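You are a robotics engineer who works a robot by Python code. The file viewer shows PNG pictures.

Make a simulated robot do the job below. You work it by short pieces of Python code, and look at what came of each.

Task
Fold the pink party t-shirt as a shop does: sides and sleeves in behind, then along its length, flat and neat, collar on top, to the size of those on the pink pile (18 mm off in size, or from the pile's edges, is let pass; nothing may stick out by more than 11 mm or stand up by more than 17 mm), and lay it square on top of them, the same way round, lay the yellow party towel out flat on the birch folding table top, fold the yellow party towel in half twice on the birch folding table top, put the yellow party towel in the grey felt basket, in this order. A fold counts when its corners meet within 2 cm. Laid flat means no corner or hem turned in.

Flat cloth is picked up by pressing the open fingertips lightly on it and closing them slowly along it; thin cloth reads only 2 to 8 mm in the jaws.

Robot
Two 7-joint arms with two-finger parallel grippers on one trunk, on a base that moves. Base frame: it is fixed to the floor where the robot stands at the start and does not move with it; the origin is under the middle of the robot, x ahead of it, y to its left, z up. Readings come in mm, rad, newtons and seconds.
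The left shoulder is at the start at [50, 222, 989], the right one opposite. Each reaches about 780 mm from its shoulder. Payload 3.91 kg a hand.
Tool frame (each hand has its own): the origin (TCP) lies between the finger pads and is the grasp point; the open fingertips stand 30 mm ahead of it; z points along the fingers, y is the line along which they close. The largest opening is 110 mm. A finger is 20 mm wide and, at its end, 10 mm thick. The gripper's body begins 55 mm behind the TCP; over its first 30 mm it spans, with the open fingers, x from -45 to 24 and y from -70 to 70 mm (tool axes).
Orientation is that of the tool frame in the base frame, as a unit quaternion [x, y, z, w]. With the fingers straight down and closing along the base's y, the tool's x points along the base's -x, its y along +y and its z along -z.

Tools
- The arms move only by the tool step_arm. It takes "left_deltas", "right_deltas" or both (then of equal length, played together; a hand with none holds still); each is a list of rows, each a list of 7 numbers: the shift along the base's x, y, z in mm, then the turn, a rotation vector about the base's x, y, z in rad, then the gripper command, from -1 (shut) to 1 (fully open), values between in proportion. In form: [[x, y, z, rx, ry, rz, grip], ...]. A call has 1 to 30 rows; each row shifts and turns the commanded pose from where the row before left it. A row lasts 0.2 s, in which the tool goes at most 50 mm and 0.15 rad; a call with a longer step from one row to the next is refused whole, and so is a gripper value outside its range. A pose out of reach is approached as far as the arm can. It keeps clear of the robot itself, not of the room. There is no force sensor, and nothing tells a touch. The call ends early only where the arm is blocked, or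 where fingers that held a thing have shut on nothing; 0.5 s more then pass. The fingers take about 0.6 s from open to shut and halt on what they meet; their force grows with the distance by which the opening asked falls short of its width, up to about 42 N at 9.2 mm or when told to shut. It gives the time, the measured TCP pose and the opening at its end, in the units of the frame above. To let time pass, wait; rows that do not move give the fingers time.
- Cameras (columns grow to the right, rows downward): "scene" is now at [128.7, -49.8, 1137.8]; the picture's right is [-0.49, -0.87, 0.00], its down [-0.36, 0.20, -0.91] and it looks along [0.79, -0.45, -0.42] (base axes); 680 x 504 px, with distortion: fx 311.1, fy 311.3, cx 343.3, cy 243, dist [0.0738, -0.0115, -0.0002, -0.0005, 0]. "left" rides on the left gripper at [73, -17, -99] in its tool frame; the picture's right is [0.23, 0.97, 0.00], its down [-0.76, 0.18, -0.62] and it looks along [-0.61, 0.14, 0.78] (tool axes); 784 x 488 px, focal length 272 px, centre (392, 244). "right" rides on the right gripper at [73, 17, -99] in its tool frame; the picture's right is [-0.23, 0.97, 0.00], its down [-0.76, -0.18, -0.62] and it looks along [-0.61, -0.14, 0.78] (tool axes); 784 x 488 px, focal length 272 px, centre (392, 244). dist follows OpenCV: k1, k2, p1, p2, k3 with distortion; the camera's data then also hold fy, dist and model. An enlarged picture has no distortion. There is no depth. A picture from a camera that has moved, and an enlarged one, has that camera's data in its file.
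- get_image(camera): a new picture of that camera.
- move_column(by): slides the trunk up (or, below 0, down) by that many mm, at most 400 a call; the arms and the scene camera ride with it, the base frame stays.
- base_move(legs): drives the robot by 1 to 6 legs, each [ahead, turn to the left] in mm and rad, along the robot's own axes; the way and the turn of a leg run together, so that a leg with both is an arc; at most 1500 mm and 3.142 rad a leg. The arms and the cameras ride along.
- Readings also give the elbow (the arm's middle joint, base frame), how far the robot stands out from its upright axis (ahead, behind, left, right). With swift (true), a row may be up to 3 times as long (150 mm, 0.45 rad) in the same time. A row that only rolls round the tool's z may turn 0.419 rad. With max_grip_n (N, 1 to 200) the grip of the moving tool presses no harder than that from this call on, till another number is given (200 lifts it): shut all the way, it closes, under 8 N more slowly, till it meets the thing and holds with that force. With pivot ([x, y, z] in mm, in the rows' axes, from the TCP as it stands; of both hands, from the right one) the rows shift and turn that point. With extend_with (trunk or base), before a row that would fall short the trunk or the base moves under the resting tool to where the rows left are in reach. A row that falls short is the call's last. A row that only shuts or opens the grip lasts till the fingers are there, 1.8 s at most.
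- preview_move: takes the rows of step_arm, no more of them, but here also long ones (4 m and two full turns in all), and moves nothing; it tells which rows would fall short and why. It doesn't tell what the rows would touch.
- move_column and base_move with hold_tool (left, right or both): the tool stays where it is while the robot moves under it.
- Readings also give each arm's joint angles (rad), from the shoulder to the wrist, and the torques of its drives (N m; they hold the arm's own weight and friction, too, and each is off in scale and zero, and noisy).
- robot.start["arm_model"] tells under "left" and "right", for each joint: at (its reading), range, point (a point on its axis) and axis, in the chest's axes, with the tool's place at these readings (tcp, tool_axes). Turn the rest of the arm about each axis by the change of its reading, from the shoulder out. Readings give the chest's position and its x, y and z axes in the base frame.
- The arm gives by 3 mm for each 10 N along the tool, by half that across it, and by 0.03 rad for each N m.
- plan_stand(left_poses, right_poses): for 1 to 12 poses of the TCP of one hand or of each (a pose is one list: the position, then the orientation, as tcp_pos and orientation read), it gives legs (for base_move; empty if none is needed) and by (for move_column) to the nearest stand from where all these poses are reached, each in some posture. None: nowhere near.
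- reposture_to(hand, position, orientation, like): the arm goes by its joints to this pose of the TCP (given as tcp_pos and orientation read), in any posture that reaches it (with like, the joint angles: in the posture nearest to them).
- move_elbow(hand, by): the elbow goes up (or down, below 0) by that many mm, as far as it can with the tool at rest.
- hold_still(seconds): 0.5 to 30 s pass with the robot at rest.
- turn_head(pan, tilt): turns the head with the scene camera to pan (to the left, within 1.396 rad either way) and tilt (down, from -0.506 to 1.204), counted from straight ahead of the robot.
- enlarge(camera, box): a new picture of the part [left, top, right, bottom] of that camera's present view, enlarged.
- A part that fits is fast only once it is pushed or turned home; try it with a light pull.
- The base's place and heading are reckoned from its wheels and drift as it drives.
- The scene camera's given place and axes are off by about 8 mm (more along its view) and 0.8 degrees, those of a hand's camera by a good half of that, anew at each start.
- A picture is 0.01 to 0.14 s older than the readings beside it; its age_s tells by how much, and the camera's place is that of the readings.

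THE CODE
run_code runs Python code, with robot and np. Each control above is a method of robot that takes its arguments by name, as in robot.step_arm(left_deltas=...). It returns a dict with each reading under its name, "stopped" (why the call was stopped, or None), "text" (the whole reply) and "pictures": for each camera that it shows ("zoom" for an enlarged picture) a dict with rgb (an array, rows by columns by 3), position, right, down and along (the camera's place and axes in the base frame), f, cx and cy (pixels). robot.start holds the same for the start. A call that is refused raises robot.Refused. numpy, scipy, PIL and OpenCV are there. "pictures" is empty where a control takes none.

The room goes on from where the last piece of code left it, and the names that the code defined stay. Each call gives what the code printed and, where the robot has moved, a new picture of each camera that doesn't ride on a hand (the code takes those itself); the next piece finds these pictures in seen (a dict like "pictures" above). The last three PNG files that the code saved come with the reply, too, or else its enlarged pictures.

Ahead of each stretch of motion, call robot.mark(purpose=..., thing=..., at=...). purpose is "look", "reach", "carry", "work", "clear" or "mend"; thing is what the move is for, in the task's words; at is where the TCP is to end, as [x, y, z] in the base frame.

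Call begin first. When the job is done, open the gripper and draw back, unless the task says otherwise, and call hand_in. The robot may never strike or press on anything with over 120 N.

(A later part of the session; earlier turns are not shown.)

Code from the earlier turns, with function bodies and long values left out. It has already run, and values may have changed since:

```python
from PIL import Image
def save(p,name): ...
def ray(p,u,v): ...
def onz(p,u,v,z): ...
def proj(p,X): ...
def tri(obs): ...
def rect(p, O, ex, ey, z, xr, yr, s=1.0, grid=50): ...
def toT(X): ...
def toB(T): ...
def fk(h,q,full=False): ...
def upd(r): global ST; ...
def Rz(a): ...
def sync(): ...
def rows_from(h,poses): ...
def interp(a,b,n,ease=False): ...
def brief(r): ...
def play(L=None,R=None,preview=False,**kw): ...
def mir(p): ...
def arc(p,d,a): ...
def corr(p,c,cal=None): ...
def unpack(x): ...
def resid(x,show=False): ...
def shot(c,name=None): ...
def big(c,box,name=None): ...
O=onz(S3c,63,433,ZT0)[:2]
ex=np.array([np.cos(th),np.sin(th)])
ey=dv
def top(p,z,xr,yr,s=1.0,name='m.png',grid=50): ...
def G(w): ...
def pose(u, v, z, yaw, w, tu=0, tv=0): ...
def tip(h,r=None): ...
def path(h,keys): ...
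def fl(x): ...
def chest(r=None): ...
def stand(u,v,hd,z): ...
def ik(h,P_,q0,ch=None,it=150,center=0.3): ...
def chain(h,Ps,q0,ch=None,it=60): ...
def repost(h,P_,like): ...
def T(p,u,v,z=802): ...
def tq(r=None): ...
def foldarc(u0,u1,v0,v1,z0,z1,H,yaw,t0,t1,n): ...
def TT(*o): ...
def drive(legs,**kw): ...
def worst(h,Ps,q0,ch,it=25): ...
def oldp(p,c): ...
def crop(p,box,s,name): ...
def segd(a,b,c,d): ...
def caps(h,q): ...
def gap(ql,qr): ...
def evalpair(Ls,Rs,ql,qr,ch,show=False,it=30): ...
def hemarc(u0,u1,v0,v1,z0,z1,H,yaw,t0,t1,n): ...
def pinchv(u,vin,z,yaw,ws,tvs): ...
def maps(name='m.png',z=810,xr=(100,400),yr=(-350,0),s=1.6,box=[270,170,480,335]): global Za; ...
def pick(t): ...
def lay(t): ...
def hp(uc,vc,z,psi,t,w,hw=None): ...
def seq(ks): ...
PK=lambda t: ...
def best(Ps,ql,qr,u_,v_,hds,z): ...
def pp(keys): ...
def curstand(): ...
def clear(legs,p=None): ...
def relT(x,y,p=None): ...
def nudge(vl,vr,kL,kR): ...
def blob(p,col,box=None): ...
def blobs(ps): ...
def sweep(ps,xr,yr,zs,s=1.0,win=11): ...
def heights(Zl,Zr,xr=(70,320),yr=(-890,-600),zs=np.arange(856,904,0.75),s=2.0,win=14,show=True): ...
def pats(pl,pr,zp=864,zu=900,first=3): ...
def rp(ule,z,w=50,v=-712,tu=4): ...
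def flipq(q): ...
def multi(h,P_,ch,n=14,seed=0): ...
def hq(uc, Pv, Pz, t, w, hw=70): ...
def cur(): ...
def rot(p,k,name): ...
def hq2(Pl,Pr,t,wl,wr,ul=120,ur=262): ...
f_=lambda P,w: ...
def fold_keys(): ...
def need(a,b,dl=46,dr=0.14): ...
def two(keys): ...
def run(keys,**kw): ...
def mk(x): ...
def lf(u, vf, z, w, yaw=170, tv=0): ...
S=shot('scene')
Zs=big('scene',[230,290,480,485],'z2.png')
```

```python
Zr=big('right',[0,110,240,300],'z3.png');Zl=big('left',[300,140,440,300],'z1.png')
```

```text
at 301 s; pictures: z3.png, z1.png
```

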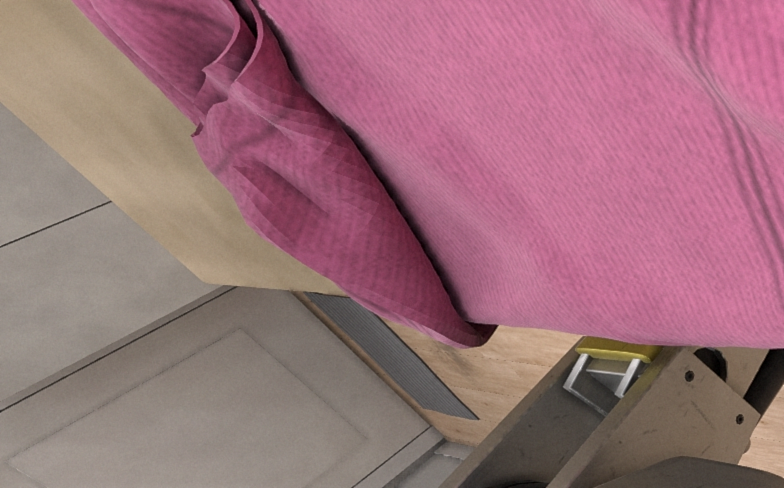

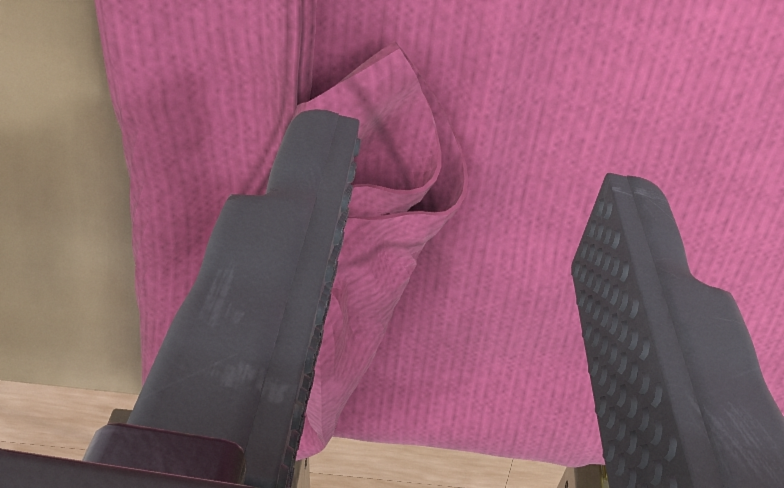

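```python
print('tip',TT((Zs,206,223),(Zr,193,135)),'cuff',TT((Zs,262,211),(Zr,229,98)),'cuff fold',TT((Zs,304,200),(Zr,262,25),(Zl,462,190)))
for a_,b_ in[((217,275),(246,218)),((218,330),(300,270)),((220,380),(360,305))]:print(TT((Zs,*a_),(Zr,*b_)))
```

```text
tip (array([  85.8, -281.5,  828.4]), [0.4, 0.4]) cuff (array([  94.8, -312.8,  823.1]), [0.4, 0.4]) cuff fold (array([ 106.4, -336.6,  812.1]), [0.6, 4.2, 3.8])
(array([  57.9, -292.1,  837.8]), [1.0, 1.0])
(array([  33.8, -295.3,  837.9]), [3.4, 3.4])
(array([  12.6, -298.2,  832.7]), [4.5, 4.5])
at 301 s; pictures: none, as the robot has not moved
```

```python
robot.mark(purpose='work',thing='pink party t-shirt',at=fl(pose(52,-390,818,170,0)[0]))
ok=run([(pose(80,-298,850,172,54),None,3),(pose(72,-296,817,170,54),None,3),(pose(72,-296,817,170,0),None,5),(None,None,2),(pose(66,-330,852,170,0,tv=8),None,3),(pose(56,-372,838,170,0,tv=16),None,3)])
Zl=big('left',[200,40,600,300],'z1.png');Zs=big('scene',[230,290,480,485],'z2.png');top(Zs,805,(-60,200),(-520,-200),2,'m.png',20)
```

```text
rows 19
every row is in reach
 err left [-2.26 -0.11 -1.14] [-0.01  0.   -0.  ]
t 306.5 stopped None
  left [486.1, -360.2, 865.7] w 4.2 q [1.285, -0.152, -2.039, 1.848, 1.307, -1.497, -1.227] elb [658.0, -209.0, 1143.0]
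  right [420.4, -558.4, 849.3] w 2.2 q [1.182, 1.456, -2.211, 2.353, 0.899, -0.604, -2.073] elb [261.0, -805.0, 1204.0]
  chest [301.1, -282.0, 1234.4] base [300.6, -279.5, -0.257]
  tips [  53.8  -372.87  836.81] [  42.5  -578.25  821.47] 
  tq [9.16, -0.78, 5.21, 1.66, 0.18, -0.17, 0.03] [2.87, 2.99, 2.51, 3.17, 0.24, 0.27, 0.11]
at 307 s; pictures: scene, z1.png, z2.png, m.png
```

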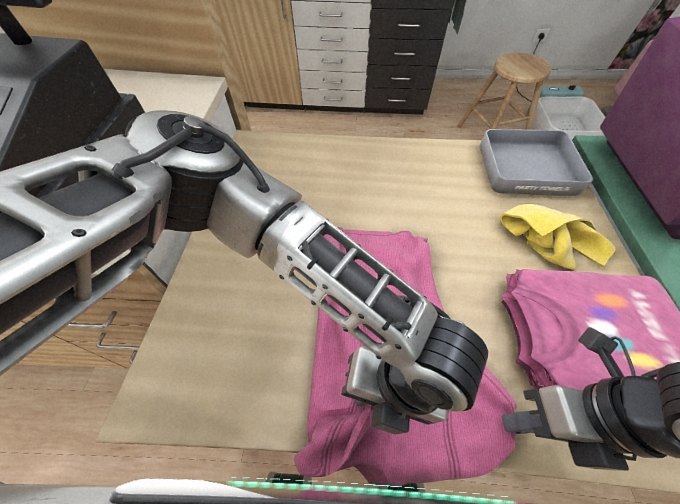

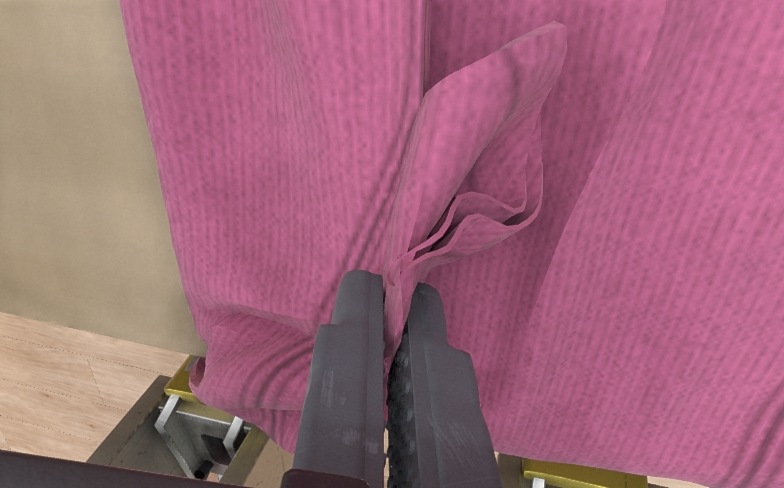

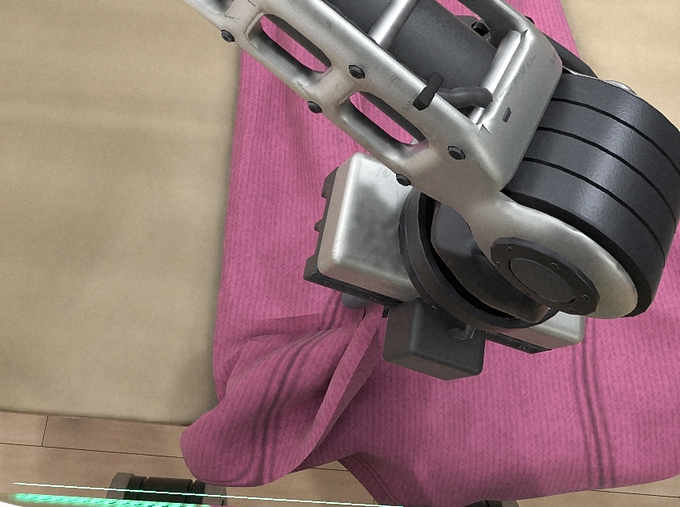

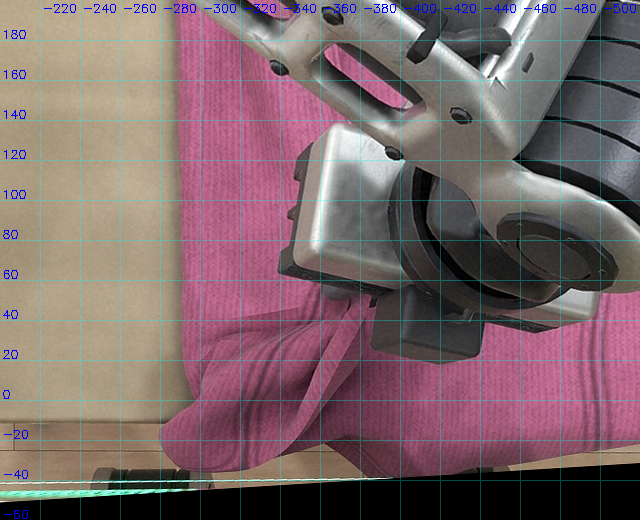

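```python
robot.mark(purpose='mend',thing='pink party t-shirt',at=fl(pose(55,-180,835,180,0)[0]))
ok=run([(pose(56,-320,875,175,0,tv=5),None,2),(pose(56,-245,885,180,0,tv=-5),None,3),(pose(56,-195,855,180,0,tv=-15),None,3),(pose(56,-178,835,180,0,tv=-20),None,3)])
S=shot('scene');Zl=big('left',[200,40,600,300],'z1.png');top(S,805,(-60,480),(-620,-100),1.4,'m.png')
```

```text
rows 11
every row is in reach
 err left [-1.2  -0.02 -1.19] [-0. -0.  0.]
t 309.3 stopped None
  left [542.8, -155.0, 862.0] w 4.2 q [1.192, 1.216, -2.155, 2.396, 0.78, -0.756, -1.756] elb [577.0, 158.0, 1184.0]
  right [420.5, -558.6, 849.1] w 2.2 q [1.175, 1.445, -2.215, 2.342, 0.888, -0.595, -2.063] elb [263.0, -805.0, 1206.0]
  chest [301.1, -282.2, 1237.7] base [300.6, -279.5, -0.257]
  tips [  54.93 -178.44  833.85] [  42.66 -578.42  821.27] 
  tq [5.72, 3.58, 2.89, 3.25, 0.25, 0.33, -0.04] [2.75, 2.49, 2.21, 2.94, 0.24, 0.1, 0.13]
at 309 s; pictures: scene, z1.png, m.png
```

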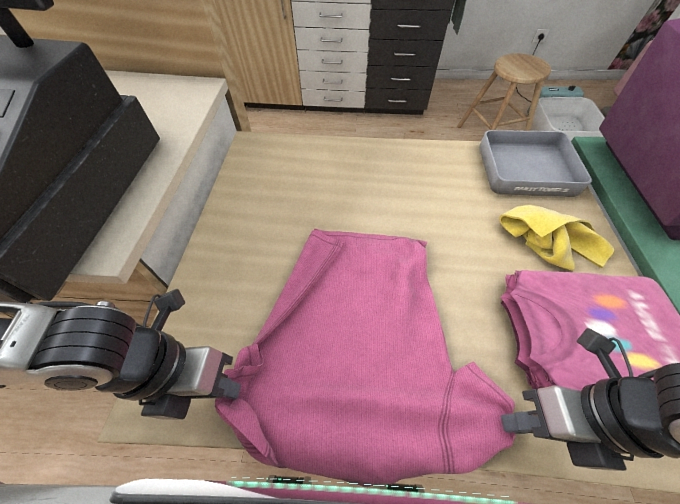

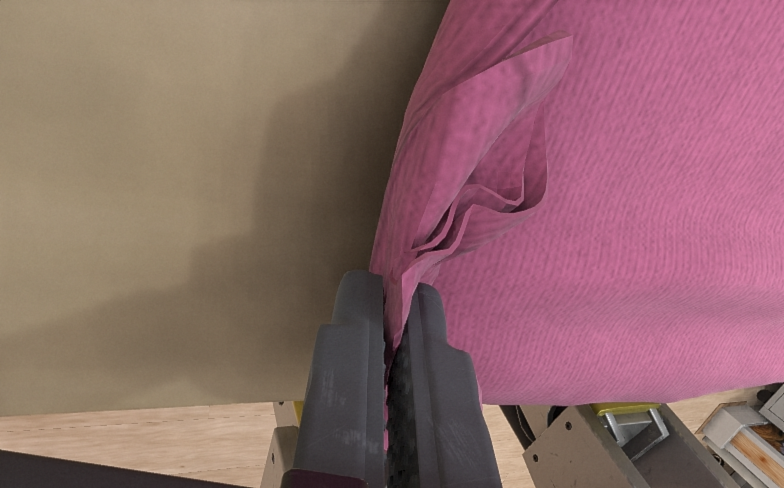

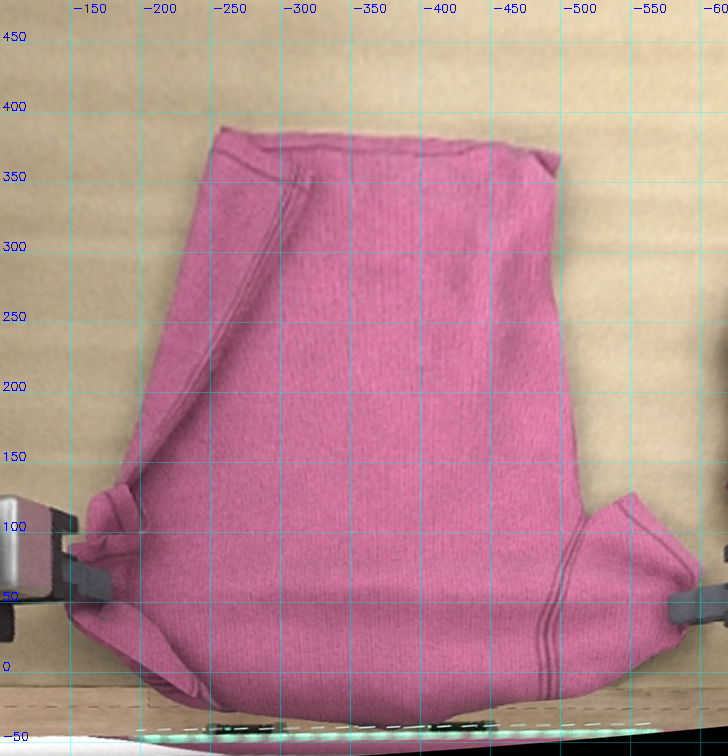

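```python
robot.mark(purpose='mend',thing='pink party t-shirt',at=fl(pose(368,-340,800,270,44)[0]))
ok=run([(pose(56,-178,812,180,0,tv=-10),None,2),(pose(56,-178,814,180,50,tv=-5),None,3),(pose(75,-185,865,187,50),None,2),(pose(330,-325,860,262,44,tv=-5),None,9),(pose(368,-340,822,270,44,tu=-2,tv=-4),None,3,1)])
S=shot('scene');Zl=big('left',[200,40,600,300],'z1.png');Zs=big('scene',[190,300,360,470],'z2.png')
Image.fromarray(np.hstack([rect(S,O,ex,ey,803,(-60,450),(-620,-100),1.4,50),np.pad(rect(Zl,O,ex,ey,803,(320,420),(-400,-280),5,10),((0,214),(0,0),(0,0)))[:714]])).save('m.png')
```

```text
rows 20
every row is in reach
 err left [-1.57  0.37 -1.41] [ 0.  0. -0.]
t 313.9 stopped None
  left [800.0, -400.8, 850.5] w 43.5 q [1.166, 0.059, -1.553, 0.881, 1.333, -1.285, -0.744] elb [670.0, -150.0, 1120.0]
  right [420.4, -558.5, 849.2] w 2.2 q [1.176, 1.449, -2.215, 2.346, 0.892, -0.599, -2.066] elb [262.0, -805.1, 1206.0]
  chest [301.1, -282.1, 1236.6] base [300.6, -279.5, -0.257]
  tips [ 366.33 -339.99  820.59] [  42.52 -578.35  821.37] 
  tq [14.14, -0.96, 4.93, 1.44, 0.25, 0.06, -0.06] [2.98, 2.98, 2.03, 2.72, 0.25, 0.26, 0.13]
at 314 s; pictures: scene, z1.png, z2.png, m.png
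```

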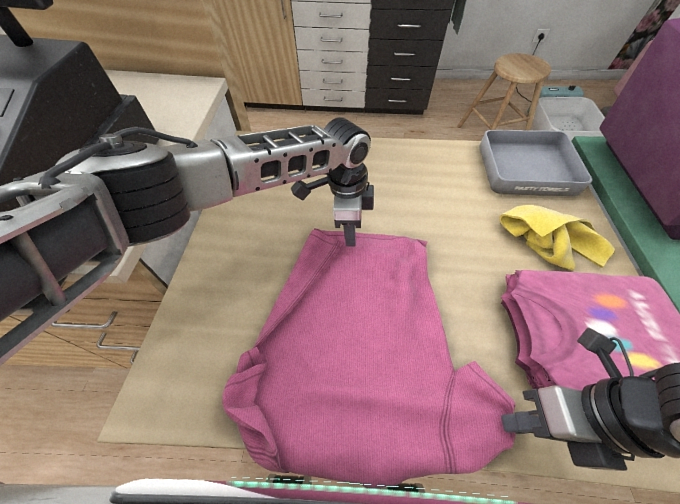

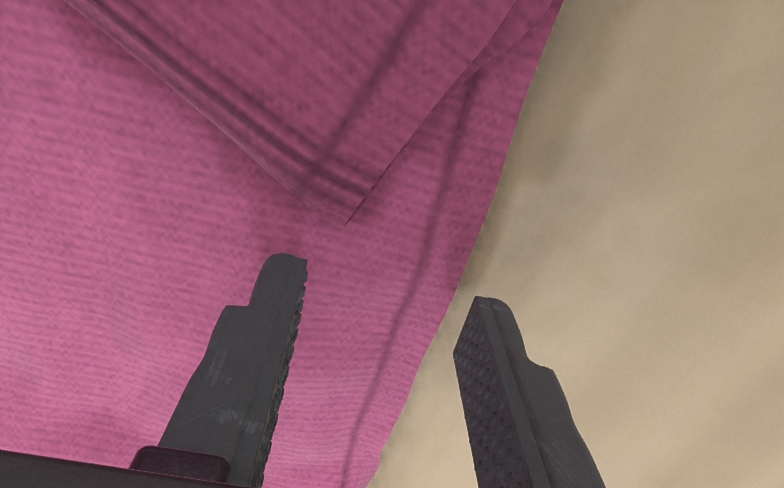

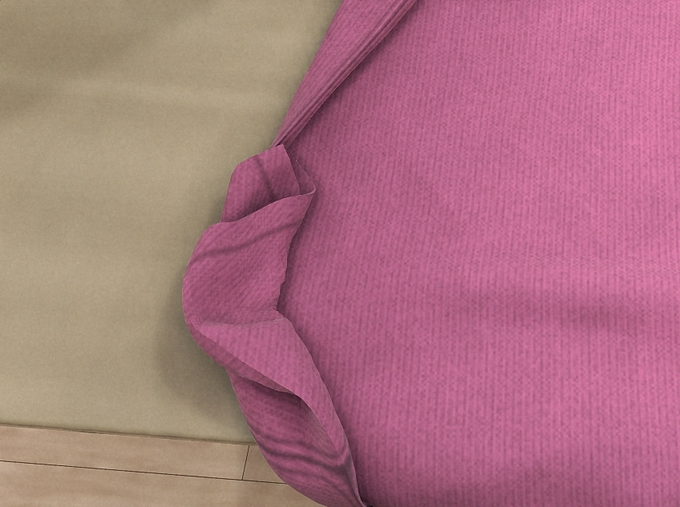

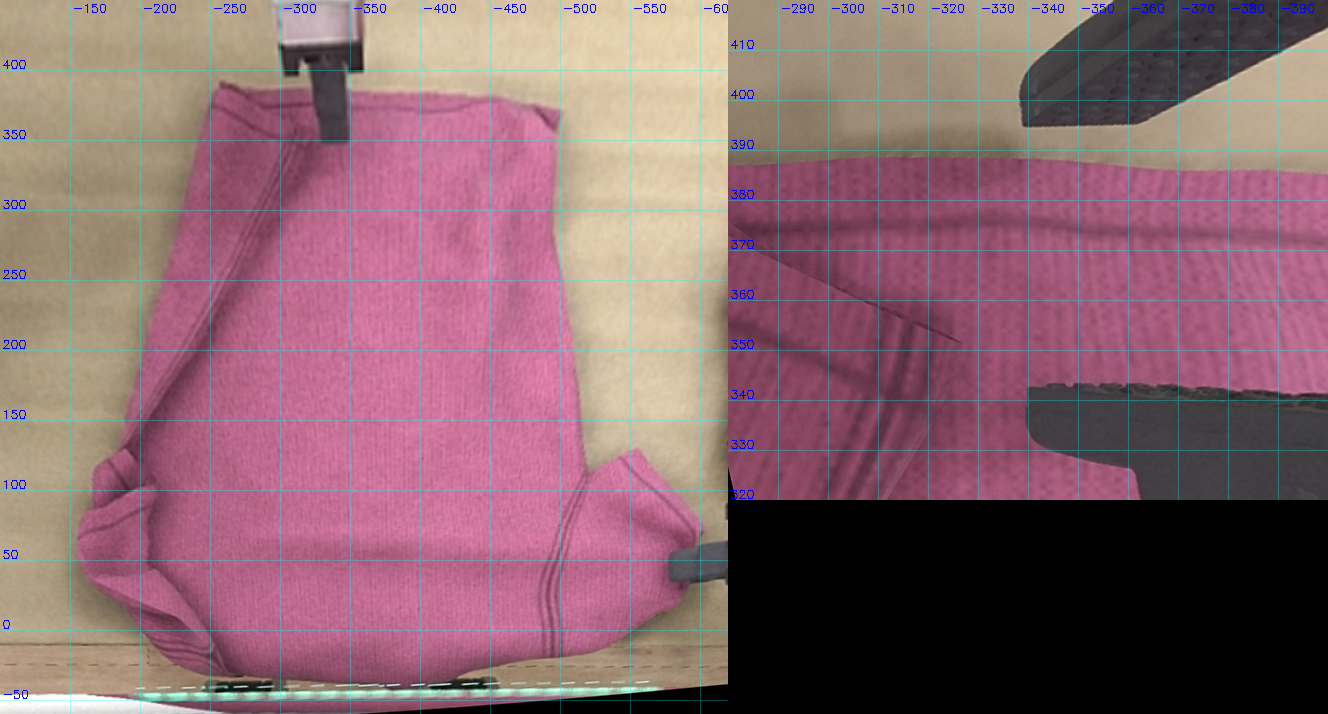

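```python
ok=run([(pose(374,-342,799.5,270,44,tu=-2.5,tv=-2),None,3,1),(pose(355,-342,799.5,270,0,tu=-4,tv=-2),None,7),(None,None,2),(pose(360,-342,812,270,0,tu=0,tv=-3),None,1),(pose(394,-342,810,270,0,tu=6,tv=-4),pose(84,-576,822,180,0,tv=22),4,1)])
S=shot('scene');Zl=big('left',[200,40,600,300],'z1.png');Zs=big('scene',[190,280,360,450],'z2.png')
top(S,803,(-60,480),(-620,-100),1.4,'m.png')
```

```text
rows 17
every row is in reach
 err left [-1.11 -0.19 -1.16] [-0. -0. -0.]
 err right [-1.4   0.47 -0.02] [-0.01 -0.   -0.  ]
t 317.6 stopped None
  left [821.0, -409.0, 838.6] w 3.2 q [1.164, 0.049, -1.607, 0.866, 1.251, -1.148, -0.703] elb [669.0, -153.0, 1118.0]
  right [459.8, -566.7, 849.8] w 2.2 q [1.234, 1.37, -2.159, 2.264, 1.072, -0.625, -2.147] elb [287.0, -806.0, 1201.0]
  chest [301.2, -282.1, 1236.3] base [300.6, -279.5, -0.257]
  tips [ 392.99 -342.49  808.84] [  82.66 -576.01  821.94] 
  tq [14.93, -0.98, 4.79, 1.0, 0.03, 0.17, -0.03] [4.46, 2.22, 2.87, 3.01, 0.27, 0.17, 0.14]
at 318 s; pictures: scene, z1.png, z2.png, m.png
```

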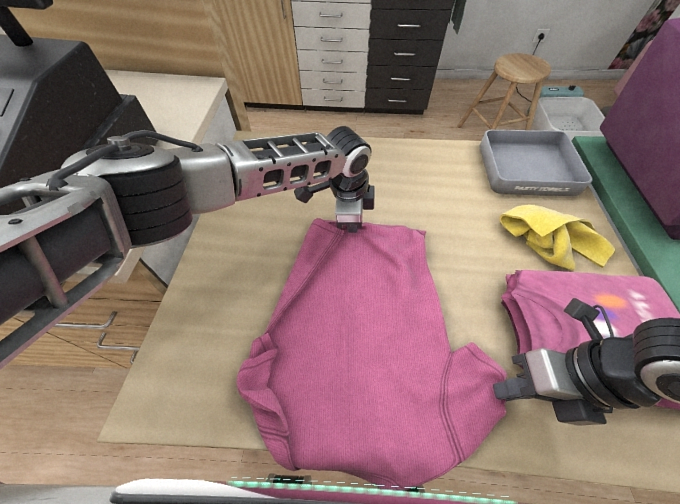

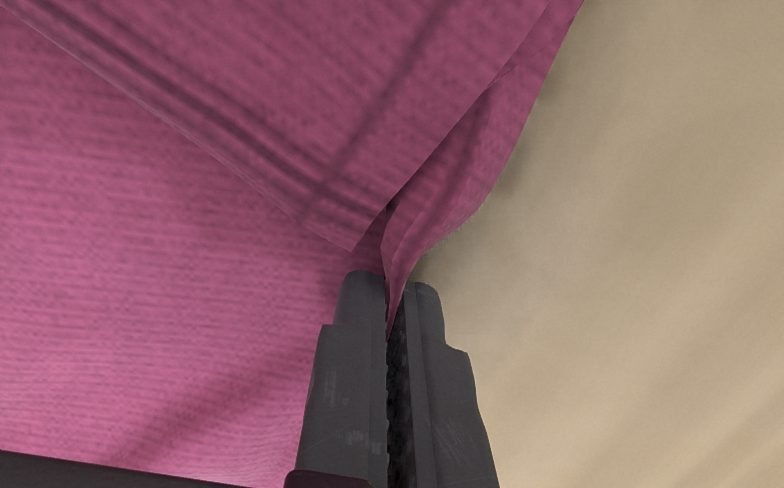

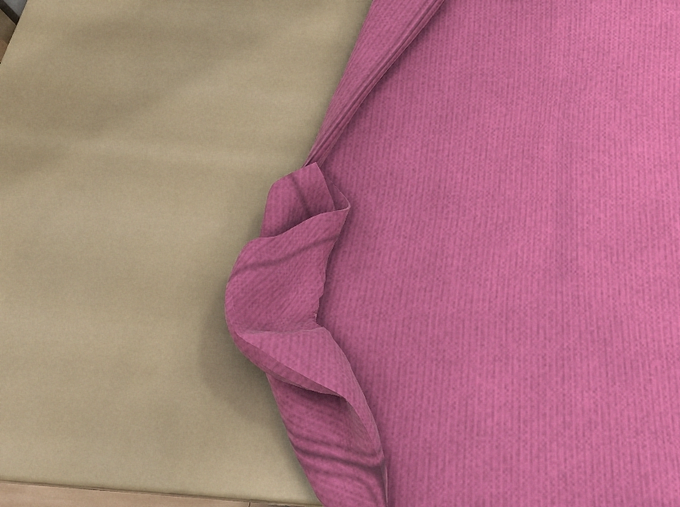

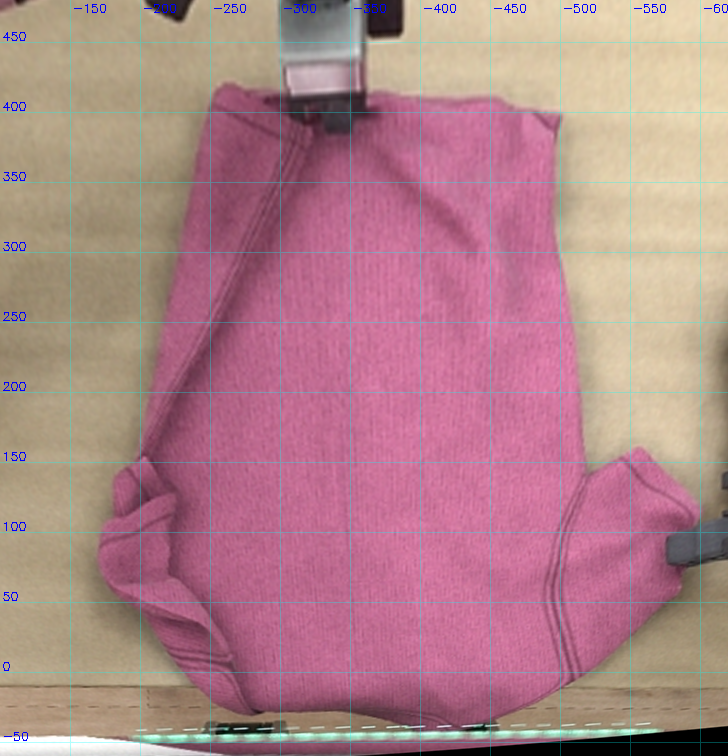

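```python
robot.mark(purpose='reach',thing='pink party t-shirt',at=fl(pose(95,-190,900,180,40)[0]))
ok=run([(pose(408,-342,809,270,30,tu=6,tv=-5),None,2),(pose(425,-342,812,270,30,tu=10,tv=-6),None,2),(pose(420,-335,850,268,36,tu=8,tv=-6),None,1),(pose(80,-170,885,180,40),None,11)])
Zl=big('left',[230,60,570,300],'z1.png');Zs=big('scene',[190,280,360,450],'z2.png');Zr=big('right',[0,60,200,260],'z3.png')
```

```text
rows 17
every row is in reach
 err left [-2.27 -0.46  0.1 ] [-0. -0.  0.]
t 321.5 stopped None
  left [564.3, -163.9, 915.1] w 39.2 q [1.326, 0.974, -1.998, 2.499, 0.969, -1.326, -1.522] elb [634.0, 105.0, 1186.0]
  right [459.7, -566.7, 849.8] w 2.2 q [1.23, 1.368, -2.161, 2.262, 1.066, -0.621, -2.143] elb [288.0, -806.0, 1202.0]
  chest [301.3, -282.2, 1237.6] base [300.6, -279.5, -0.257]
  tips [  78.   -171.09  885.1 ] [  82.61 -575.98  821.97] 
  tq [6.6, 1.63, 4.16, 2.41, 0.07, -0.1, 0.0] [3.79, 2.15, 2.57, 2.72, 0.33, 0.23, 0.11]
at 321 s; pictures: scene, z1.png, z2.png, z3.png
```

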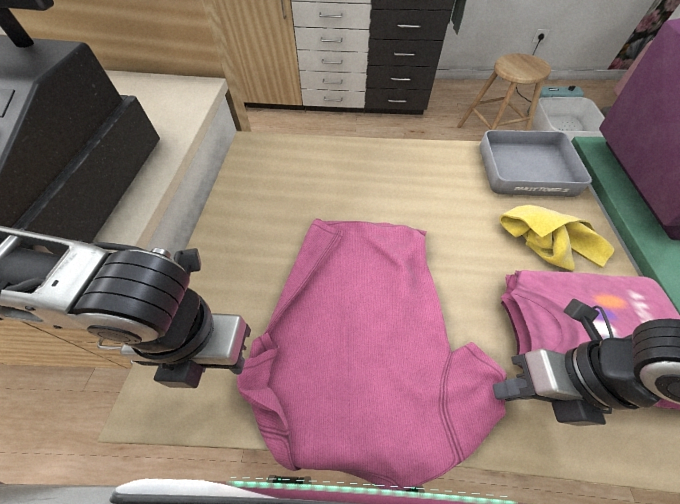

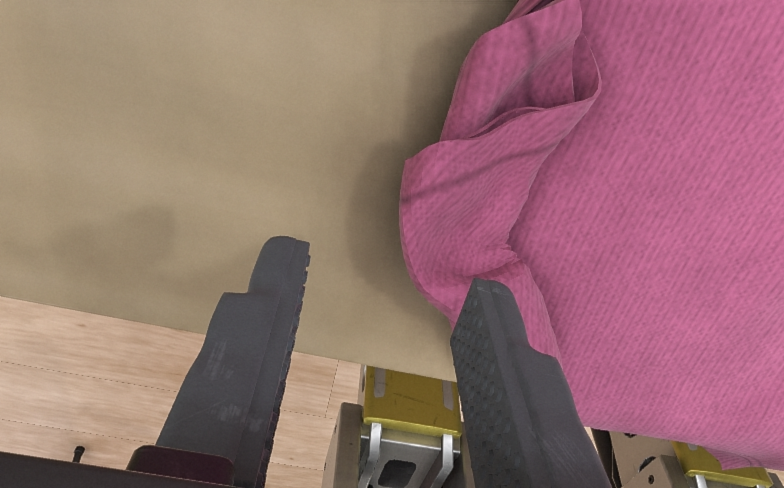

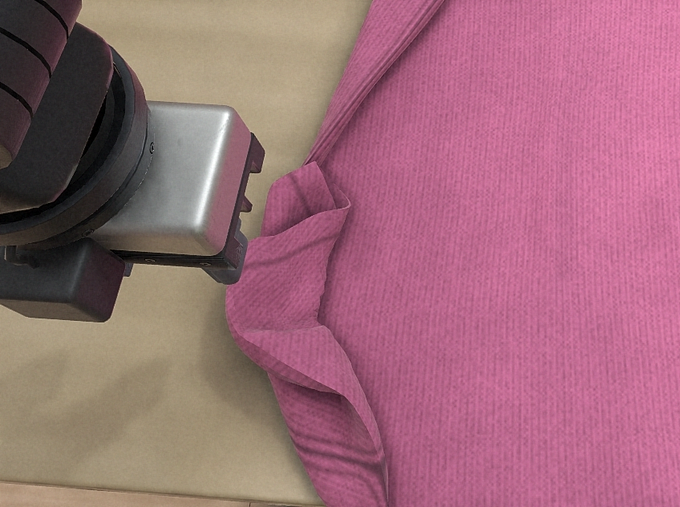

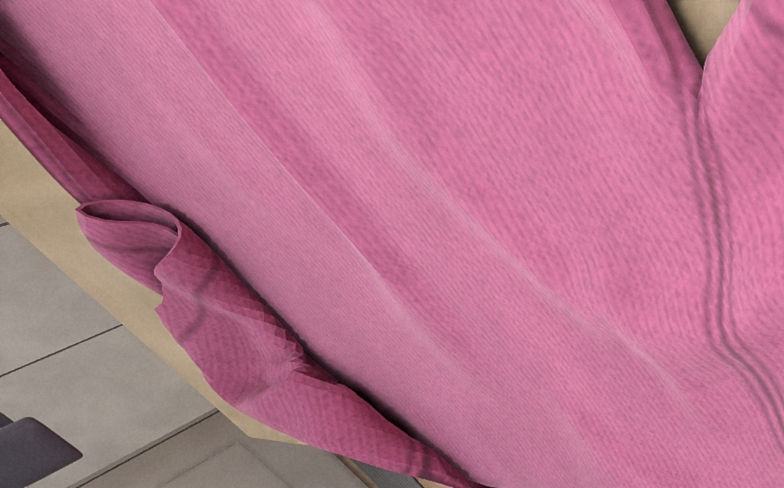

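```python
print('tip',TT((Zl,405,160),(Zs,247,240),(Zr,155,305)))
print('cuff fold',TT((Zl,600,92),(Zs,350,206),(Zr,180,232)))
print('under corner',TT((Zs,316,163),(Zr,77,210)))
print('kink',TT((Zl,508,245),(Zs,316,318),(Zr,303,358)))
print('outer fold', [T(Zl,443,135,z) for z in(803,808,815)],[T(Zl,402,235,z) for z in(808,818,828)])
print('top edge', [T(Zs,240,335,z) for z in(818,828,838)])
```

```text
tip (array([ 100.8, -177.9,  823.4]), [6.1, 4.3, 2.6])
cuff fold (array([ 127.9, -231. ,  811.7]), [1.2, 1.0, 1.2])
under corner (array([ 145.7, -210.2,  825.4]), [0.0, 0.0])
kink (array([  68.5, -223.4,  809.1]), [0.8, 1.8, 2.3])
outer fold [array([ 100.96, -188.01,  803.  ]), array([ 102.14, -187.15,  808.  ]), array([ 103.78, -185.94,  815.  ])] [array([  63.47, -182.71,  808.  ]), array([  67.75, -181.21,  818.  ]), array([  72.02, -179.7 ,  828.  ])]
top edge [array([  58.11, -187.63,  818.  ]), array([  56.45, -190.67,  828.  ]), array([  54.79, -193.71,  838.  ])]
at 321 s; pictures: none, as the robot has not moved
```

```python
def lq(u,Pv,Pz,t,w,yaw=180):  # pointing -v, given by the lower finger's inner tip edge
    a=np.radians(t);return pose(u,Pv-w/2*np.cos(a),Pz+w/2*np.sin(a),yaw,w,tv=-t)
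keys=[(lq(84,-150,840,35,52),None,4),(lq(84,-160,811,50,52),None,3),(lq(84,-186,810,50,52),None,3),(lq(84,-187,820,50,0),None,6),(None,None,2)]
L,R=two(keys);print(evalpair(L[::3],R[::3],*cur(),chest(),True))
```

```text
0 [ 0.88  1.14 -1.55  2.48  0.94 -1.32 -1.77] 0.0 [  10.  132. 1147.] | [ 0.61  1.4  -1.48  2.25  1.1  -0.73 -2.25] 0.0 [ -47. -865. 1180.] gap 344
1 [ 0.74  1.37 -1.52  2.34  1.19 -0.75 -2.22] 0.0 [ -47.  157. 1180.] | [ 0.61  1.4  -1.48  2.25  1.1  -0.73 -2.25] 0.0 [ -47. -865. 1180.] gap 344
2 [ 0.27  1.36 -1.16  2.11  1.82 -0.55 -2.98] 0.0 [ -72.  156. 1163.] | [ 0.61  1.4  -1.48  2.25  1.1  -0.73 -2.25] 0.0 [ -47. -865. 1180.] gap 344
3 [-0.3   1.1  -0.48  2.05  1.7  -0.8  -3.  ] 0.0 [-126.  130. 1096.] | [ 0.6   1.4  -1.48  2.25  1.1  -0.73 -2.25] 0.0 [ -47. -865. 1180.] gap 344
4 [-0.38  0.98 -0.34  2.04  1.61 -0.92 -3.  ] 0.0 [-147.  111. 1071.] | [ 0.6   1.4  -1.48  2.25  1.1  -0.73 -2.25] 0.0 [ -47. -865. 1180.] gap 344
5 [-0.42  0.92 -0.25  2.01  1.59 -1.   -3.  ] 0.0 [-159.  101. 1061.] | [ 0.6   1.4  -1.48  2.25  1.1  -0.73 -2.25] 0.0 [ -47. -865. 1180.] gap 344
6 [-0.44  0.89 -0.23  2.    1.58 -1.02 -3.  ] 0.0 [-163.   97. 1057.] | [ 0.6   1.4  -1.47  2.25  1.1  -0.73 -2.25] 0.0 [ -47. -865. 1180.] gap 344
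err 5 margin 0.00 L7@3 gap 344
at 321 s; pictures: none, as the robot has not moved
```

```python
robot.mark(purpose='reach',thing='pink party t-shirt',at=fl(keys[3][0][0]))
ok=run(keys)
Zl=big('left',[260,80,540,280],'z1.png');Zs=big('scene',[170,280,340,450],'z2.png')
```

```text
rows 19
left hand would fall short: row 9 (row 9: joint 7 at its end (1 is at the shoulder); short by 9.0 mm and 0.035 rad; another posture of the arm reaches the last pose; with extend_with the robot looks for a place from which the rows are in reach)
at 321 s; pictures: scene, z1.png, z2.png
```

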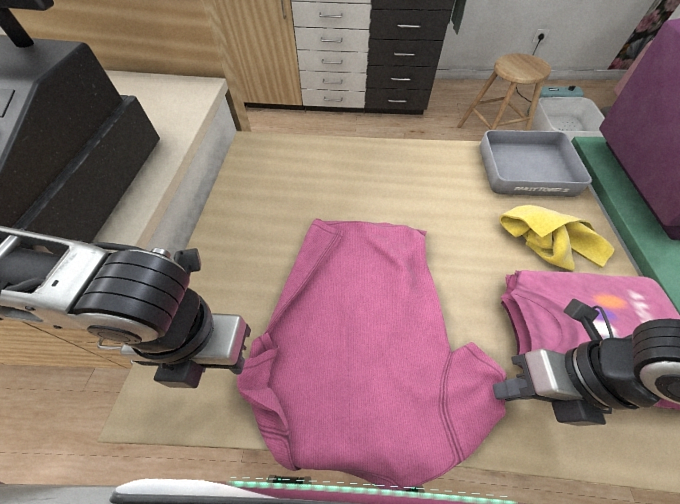

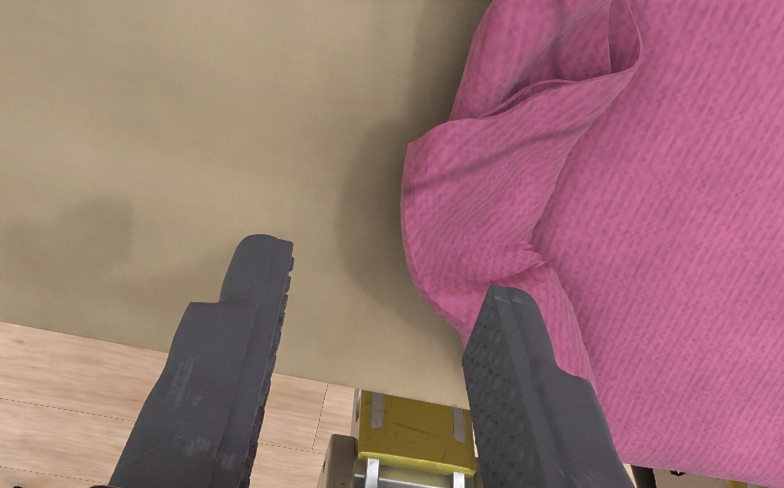

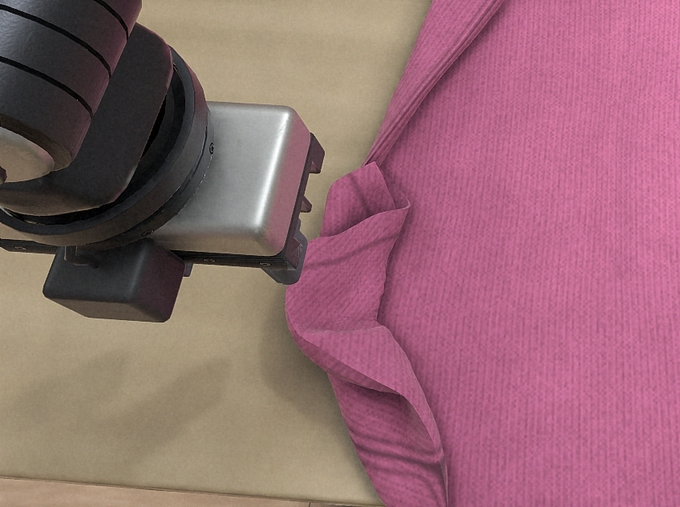

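```python
for t_,yw in((44,180),(44,190),(38,185)):
    keys=[(lq(84,-150,838,30,52,yw),None,4),(lq(84,-160,810,t_,52,yw),None,3),(lq(84,-185,809,t_,52,yw),None,3),(lq(84,-187,818,t_,0,yw),None,6),(None,None,2)]
    L,R=two(keys);pv=play(L,None,preview=True)
    if 'every row' in pv['text']:
        print(t_,yw);play(L,None);tq();break
Zl=big('left',[260,80,540,280],'z1.png');Zs=big('scene',[170,280,340,450],'z2.png')
```

```text
every row is in reach
44 180
 err left [-1.83 -0.32  0.02] [-0.01  0.    0.  ]
t 325.3 stopped None
  left [569.6, -161.1, 839.6] w 3.0 q [0.866, 1.293, -1.868, 2.077, 1.874, -0.365, -2.986] elb [546.0, 174.0, 1168.0]
  right [459.5, -566.7, 849.8] w 2.2 q [1.232, 1.368, -2.161, 2.262, 1.066, -0.621, -2.143] elb [288.0, -806.0, 1202.0]
  chest [301.1, -282.2, 1237.3] base [300.6, -279.5, -0.257]
  tips [  82.39 -187.91  818.14] [  82.41 -576.03  821.97] 
  tq [5.43, 5.3, 3.48, 3.12, 0.27, 0.11, -0.01] [4.3, 2.56, 2.93, 2.67, 0.22, 0.24, 0.11]
at 326 s; pictures: scene, z1.png, z2.png
```

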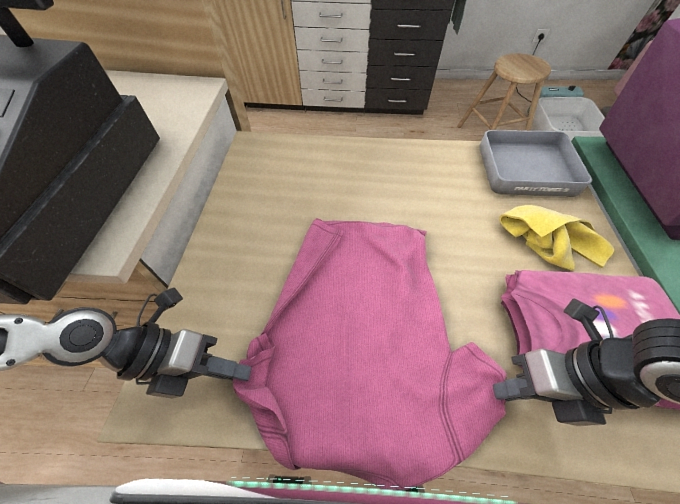

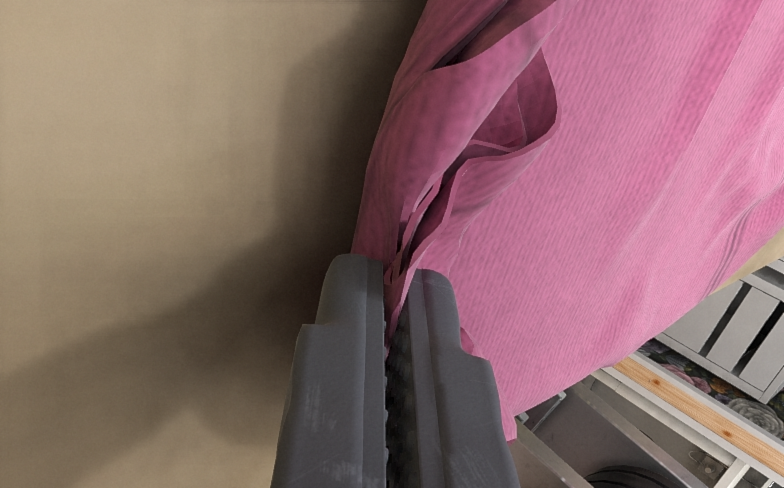

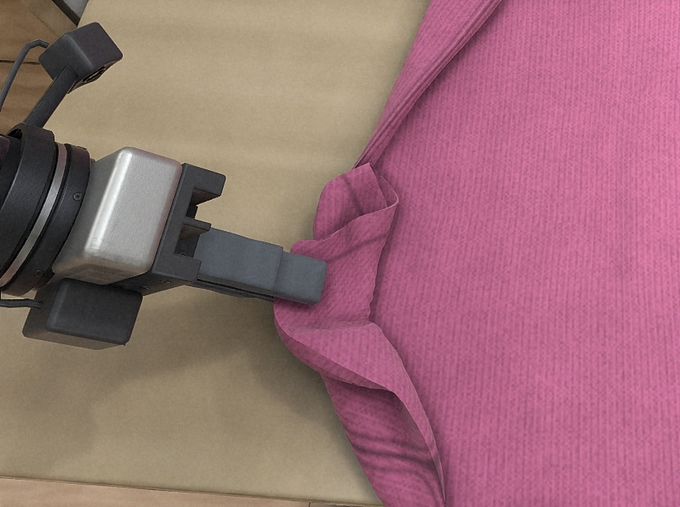

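```python
robot.mark(purpose='work',thing='pink party t-shirt',at=fl(pose(78,-105,830,180,0,tv=-28)[0]))
ok=run([(pose(82,-160,848,182,0,tv=-34),None,3),(pose(80,-125,842,185,0,tv=-28),None,3)])
S=shot('scene');Zl=big('left',[260,40,620,300],'z1.png');top(S,805,(-60,480),(-620,-60),1.4,'m.png')
```

```text
rows 6
every row is in reach
 err left [-1.64 -0.78 -0.09] [-0.01  0.    0.  ]
t 327.2 stopped None
  left [580.4, -107.2, 868.4] w 3.0 q [1.018, 1.47, -1.881, 2.248, 1.37, -0.611, -2.402] elb [516.0, 196.0, 1206.0]
  right [459.6, -566.4, 849.7] w 2.2 q [1.232, 1.368, -2.161, 2.262, 1.066, -0.621, -2.143] elb [288.0, -806.0, 1201.0]
  chest [301.2, -282.2, 1237.3] base [300.6, -279.5, -0.257]
  tips [  78.63 -126.34  841.99] [  82.42 -575.71  821.87] 
  tq [4.3, 5.97, 3.56, 2.07, 0.33, 0.03, -0.09] [4.49, 3.03, 2.78, 2.24, 0.17, 0.01, 0.13]
at 327 s; pictures: scene, z1.png, m.png
```

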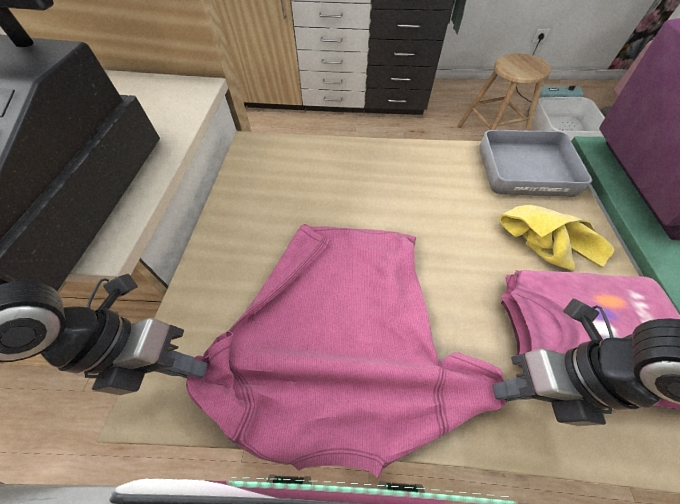

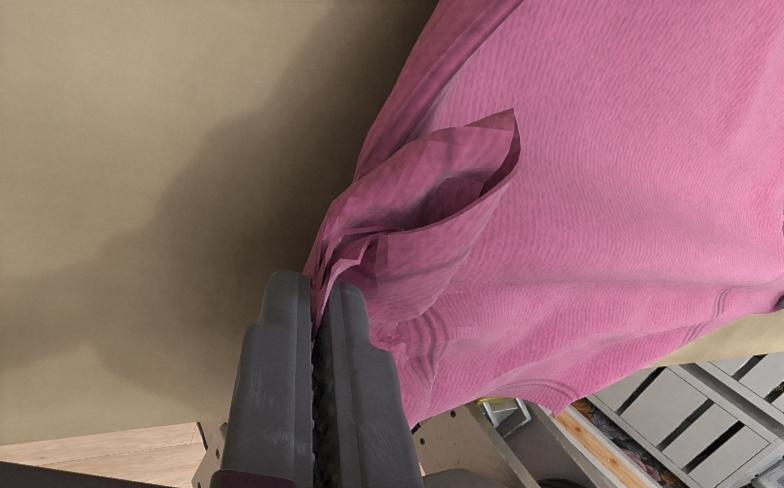

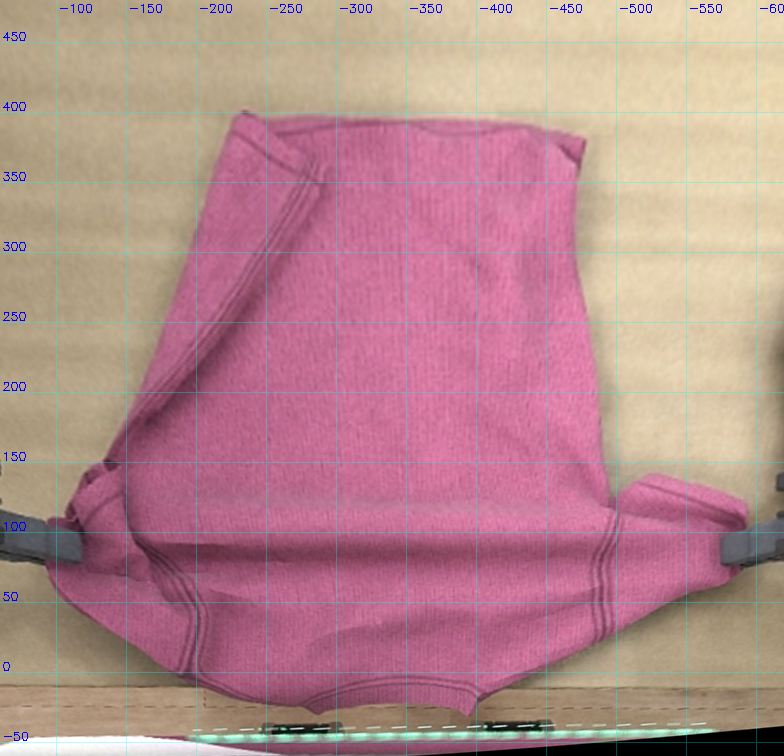

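```python
Zs=big('scene',[175,320,285,440],'z1.png');Zl=big('left',[370,130,520,260],'z2.png');Zr=big('right',[20,110,170,230],'z3.png')
```

```text
at 327 s; pictures: z1.png, z2.png, z3.png
```

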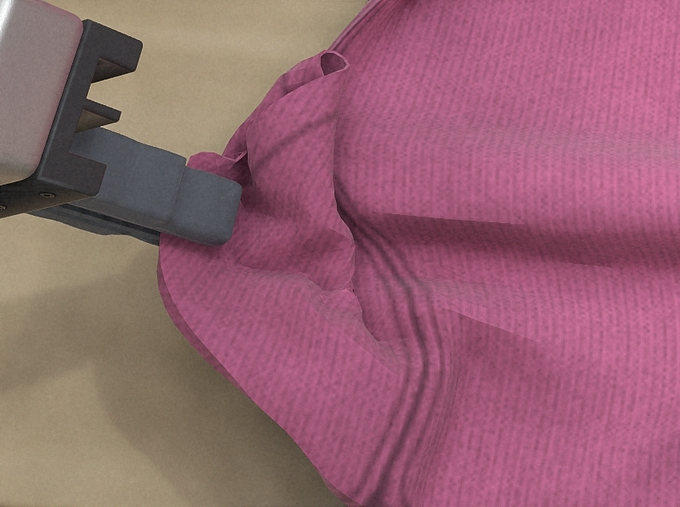

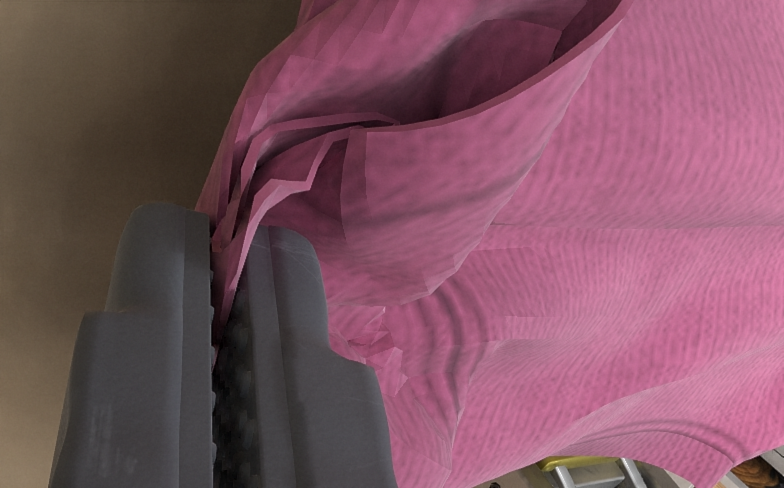

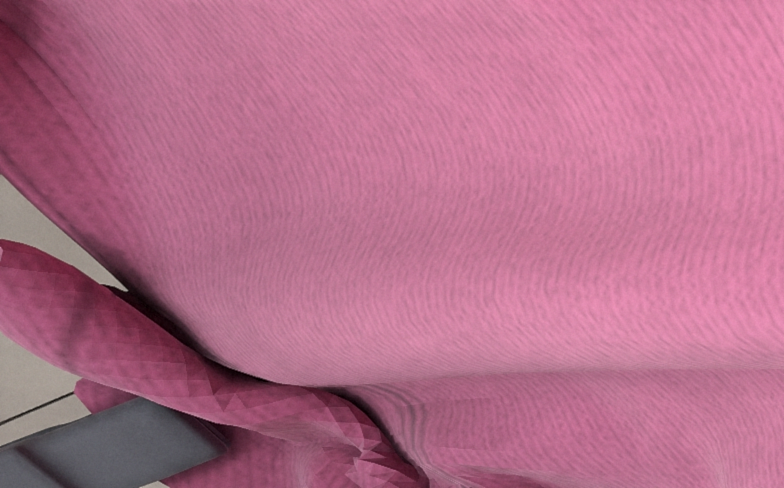

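```python
robot.mark(purpose='mend',thing='pink party t-shirt',at=fl(pose(80,-104,835,185,0,tv=-28)[0]))
ok=run([(pose(80,-104,838,185,0,tv=-26),None,3),(None,None,2)])
Zs=big('scene',[160,320,280,440],'z1.png');Zl=big('left',[300,80,560,280],'z2.png')
```

```text
rows 5
every row is in reach
 err left [-1.39 -0.75 -0.36] [-0.01  0.    0.  ]
t 328.6 stopped None
  left [585.9, -87.8, 864.6] w 3.0 q [1.016, 1.501, -1.874, 2.222, 1.403, -0.634, -2.466] elb [509.0, 199.0, 1211.0]
  right [459.8, -565.9, 849.8] w 2.2 q [1.232, 1.368, -2.161, 2.262, 1.068, -0.618, -2.143] elb [288.0, -806.0, 1201.0]
  chest [301.1, -282.2, 1237.3] base [300.6, -279.5, -0.257]
  tips [  78.79 -105.24  837.71] [  82.48 -575.07  822.01] 
  tq [3.71, 6.77, 3.64, 1.57, -0.06, -0.07, -0.04] [4.24, 2.87, 2.62, 1.61, 0.09, -0.22, 0.11]
at 329 s; pictures: scene, z1.png, z2.png
```

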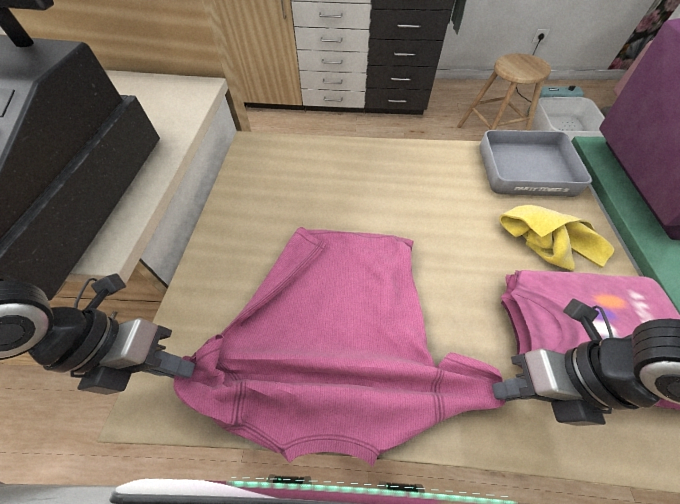

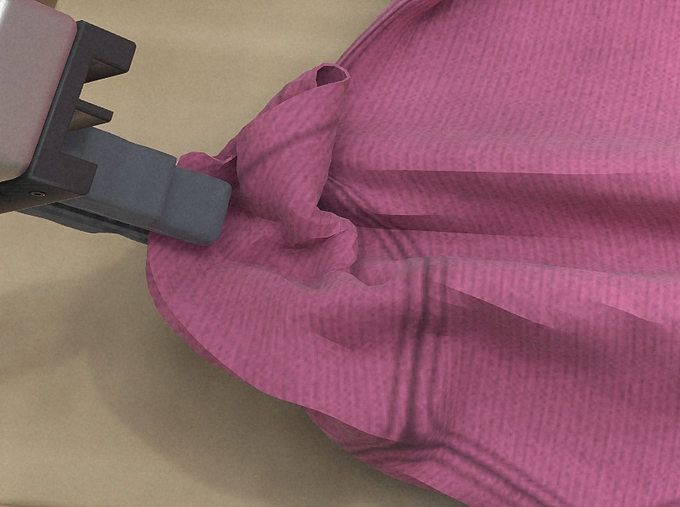

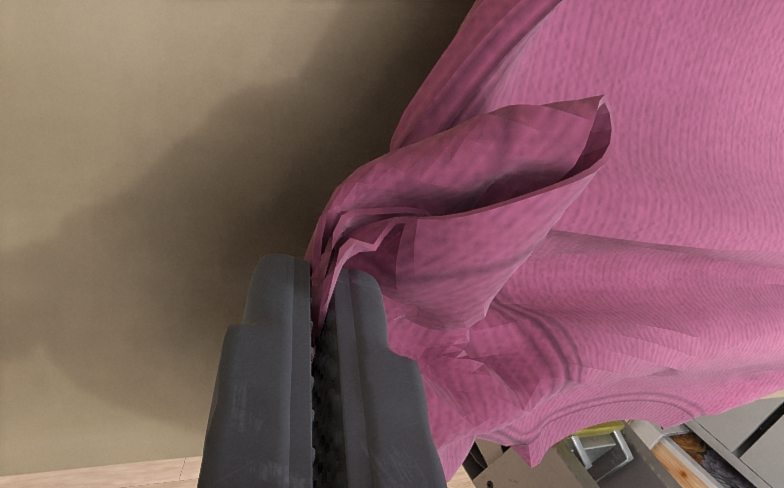

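```python
ok=run([(pose(80,-90,838,185,0,tv=-26),pose(84,-592,826,180,0,tv=24),3),(None,None,2)])
Zs=big('scene',[150,320,270,440],'z1.png');Zl=big('left',[300,80,560,280],'z2.png')
```

```text
rows 5
every row is in reach
 err left [-2.05 -2.36 -0.26] [-0.01  0.01 -0.  ]
 err right [-1.45  2.75 -0.01] [ 0.01 -0.   -0.  ]
t 330.0 stopped None
  left [588.9, -75.9, 864.7] w 3.0 q [1.014, 1.532, -1.869, 2.199, 1.477, -0.632, -2.562] elb [502.0, 202.0, 1216.0]
  right [455.3, -580.8, 853.4] w 2.2 q [1.251, 1.44, -2.169, 2.234, 1.234, -0.581, -2.349] elb [268.0, -806.0, 1209.0]
  chest [301.1, -282.2, 1237.3] base [300.6, -279.5, -0.257]
  tips [ 78.52 -93.09 837.87] [  81.96 -589.56  826.07] 
  tq [3.59, 8.17, 3.96, -0.08, -0.23, -0.37, -0.05] [4.09, 4.82, 2.53, 0.32, -0.17, -0.69, 0.1]
at 330 s; pictures: scene, z1.png, z2.png
```

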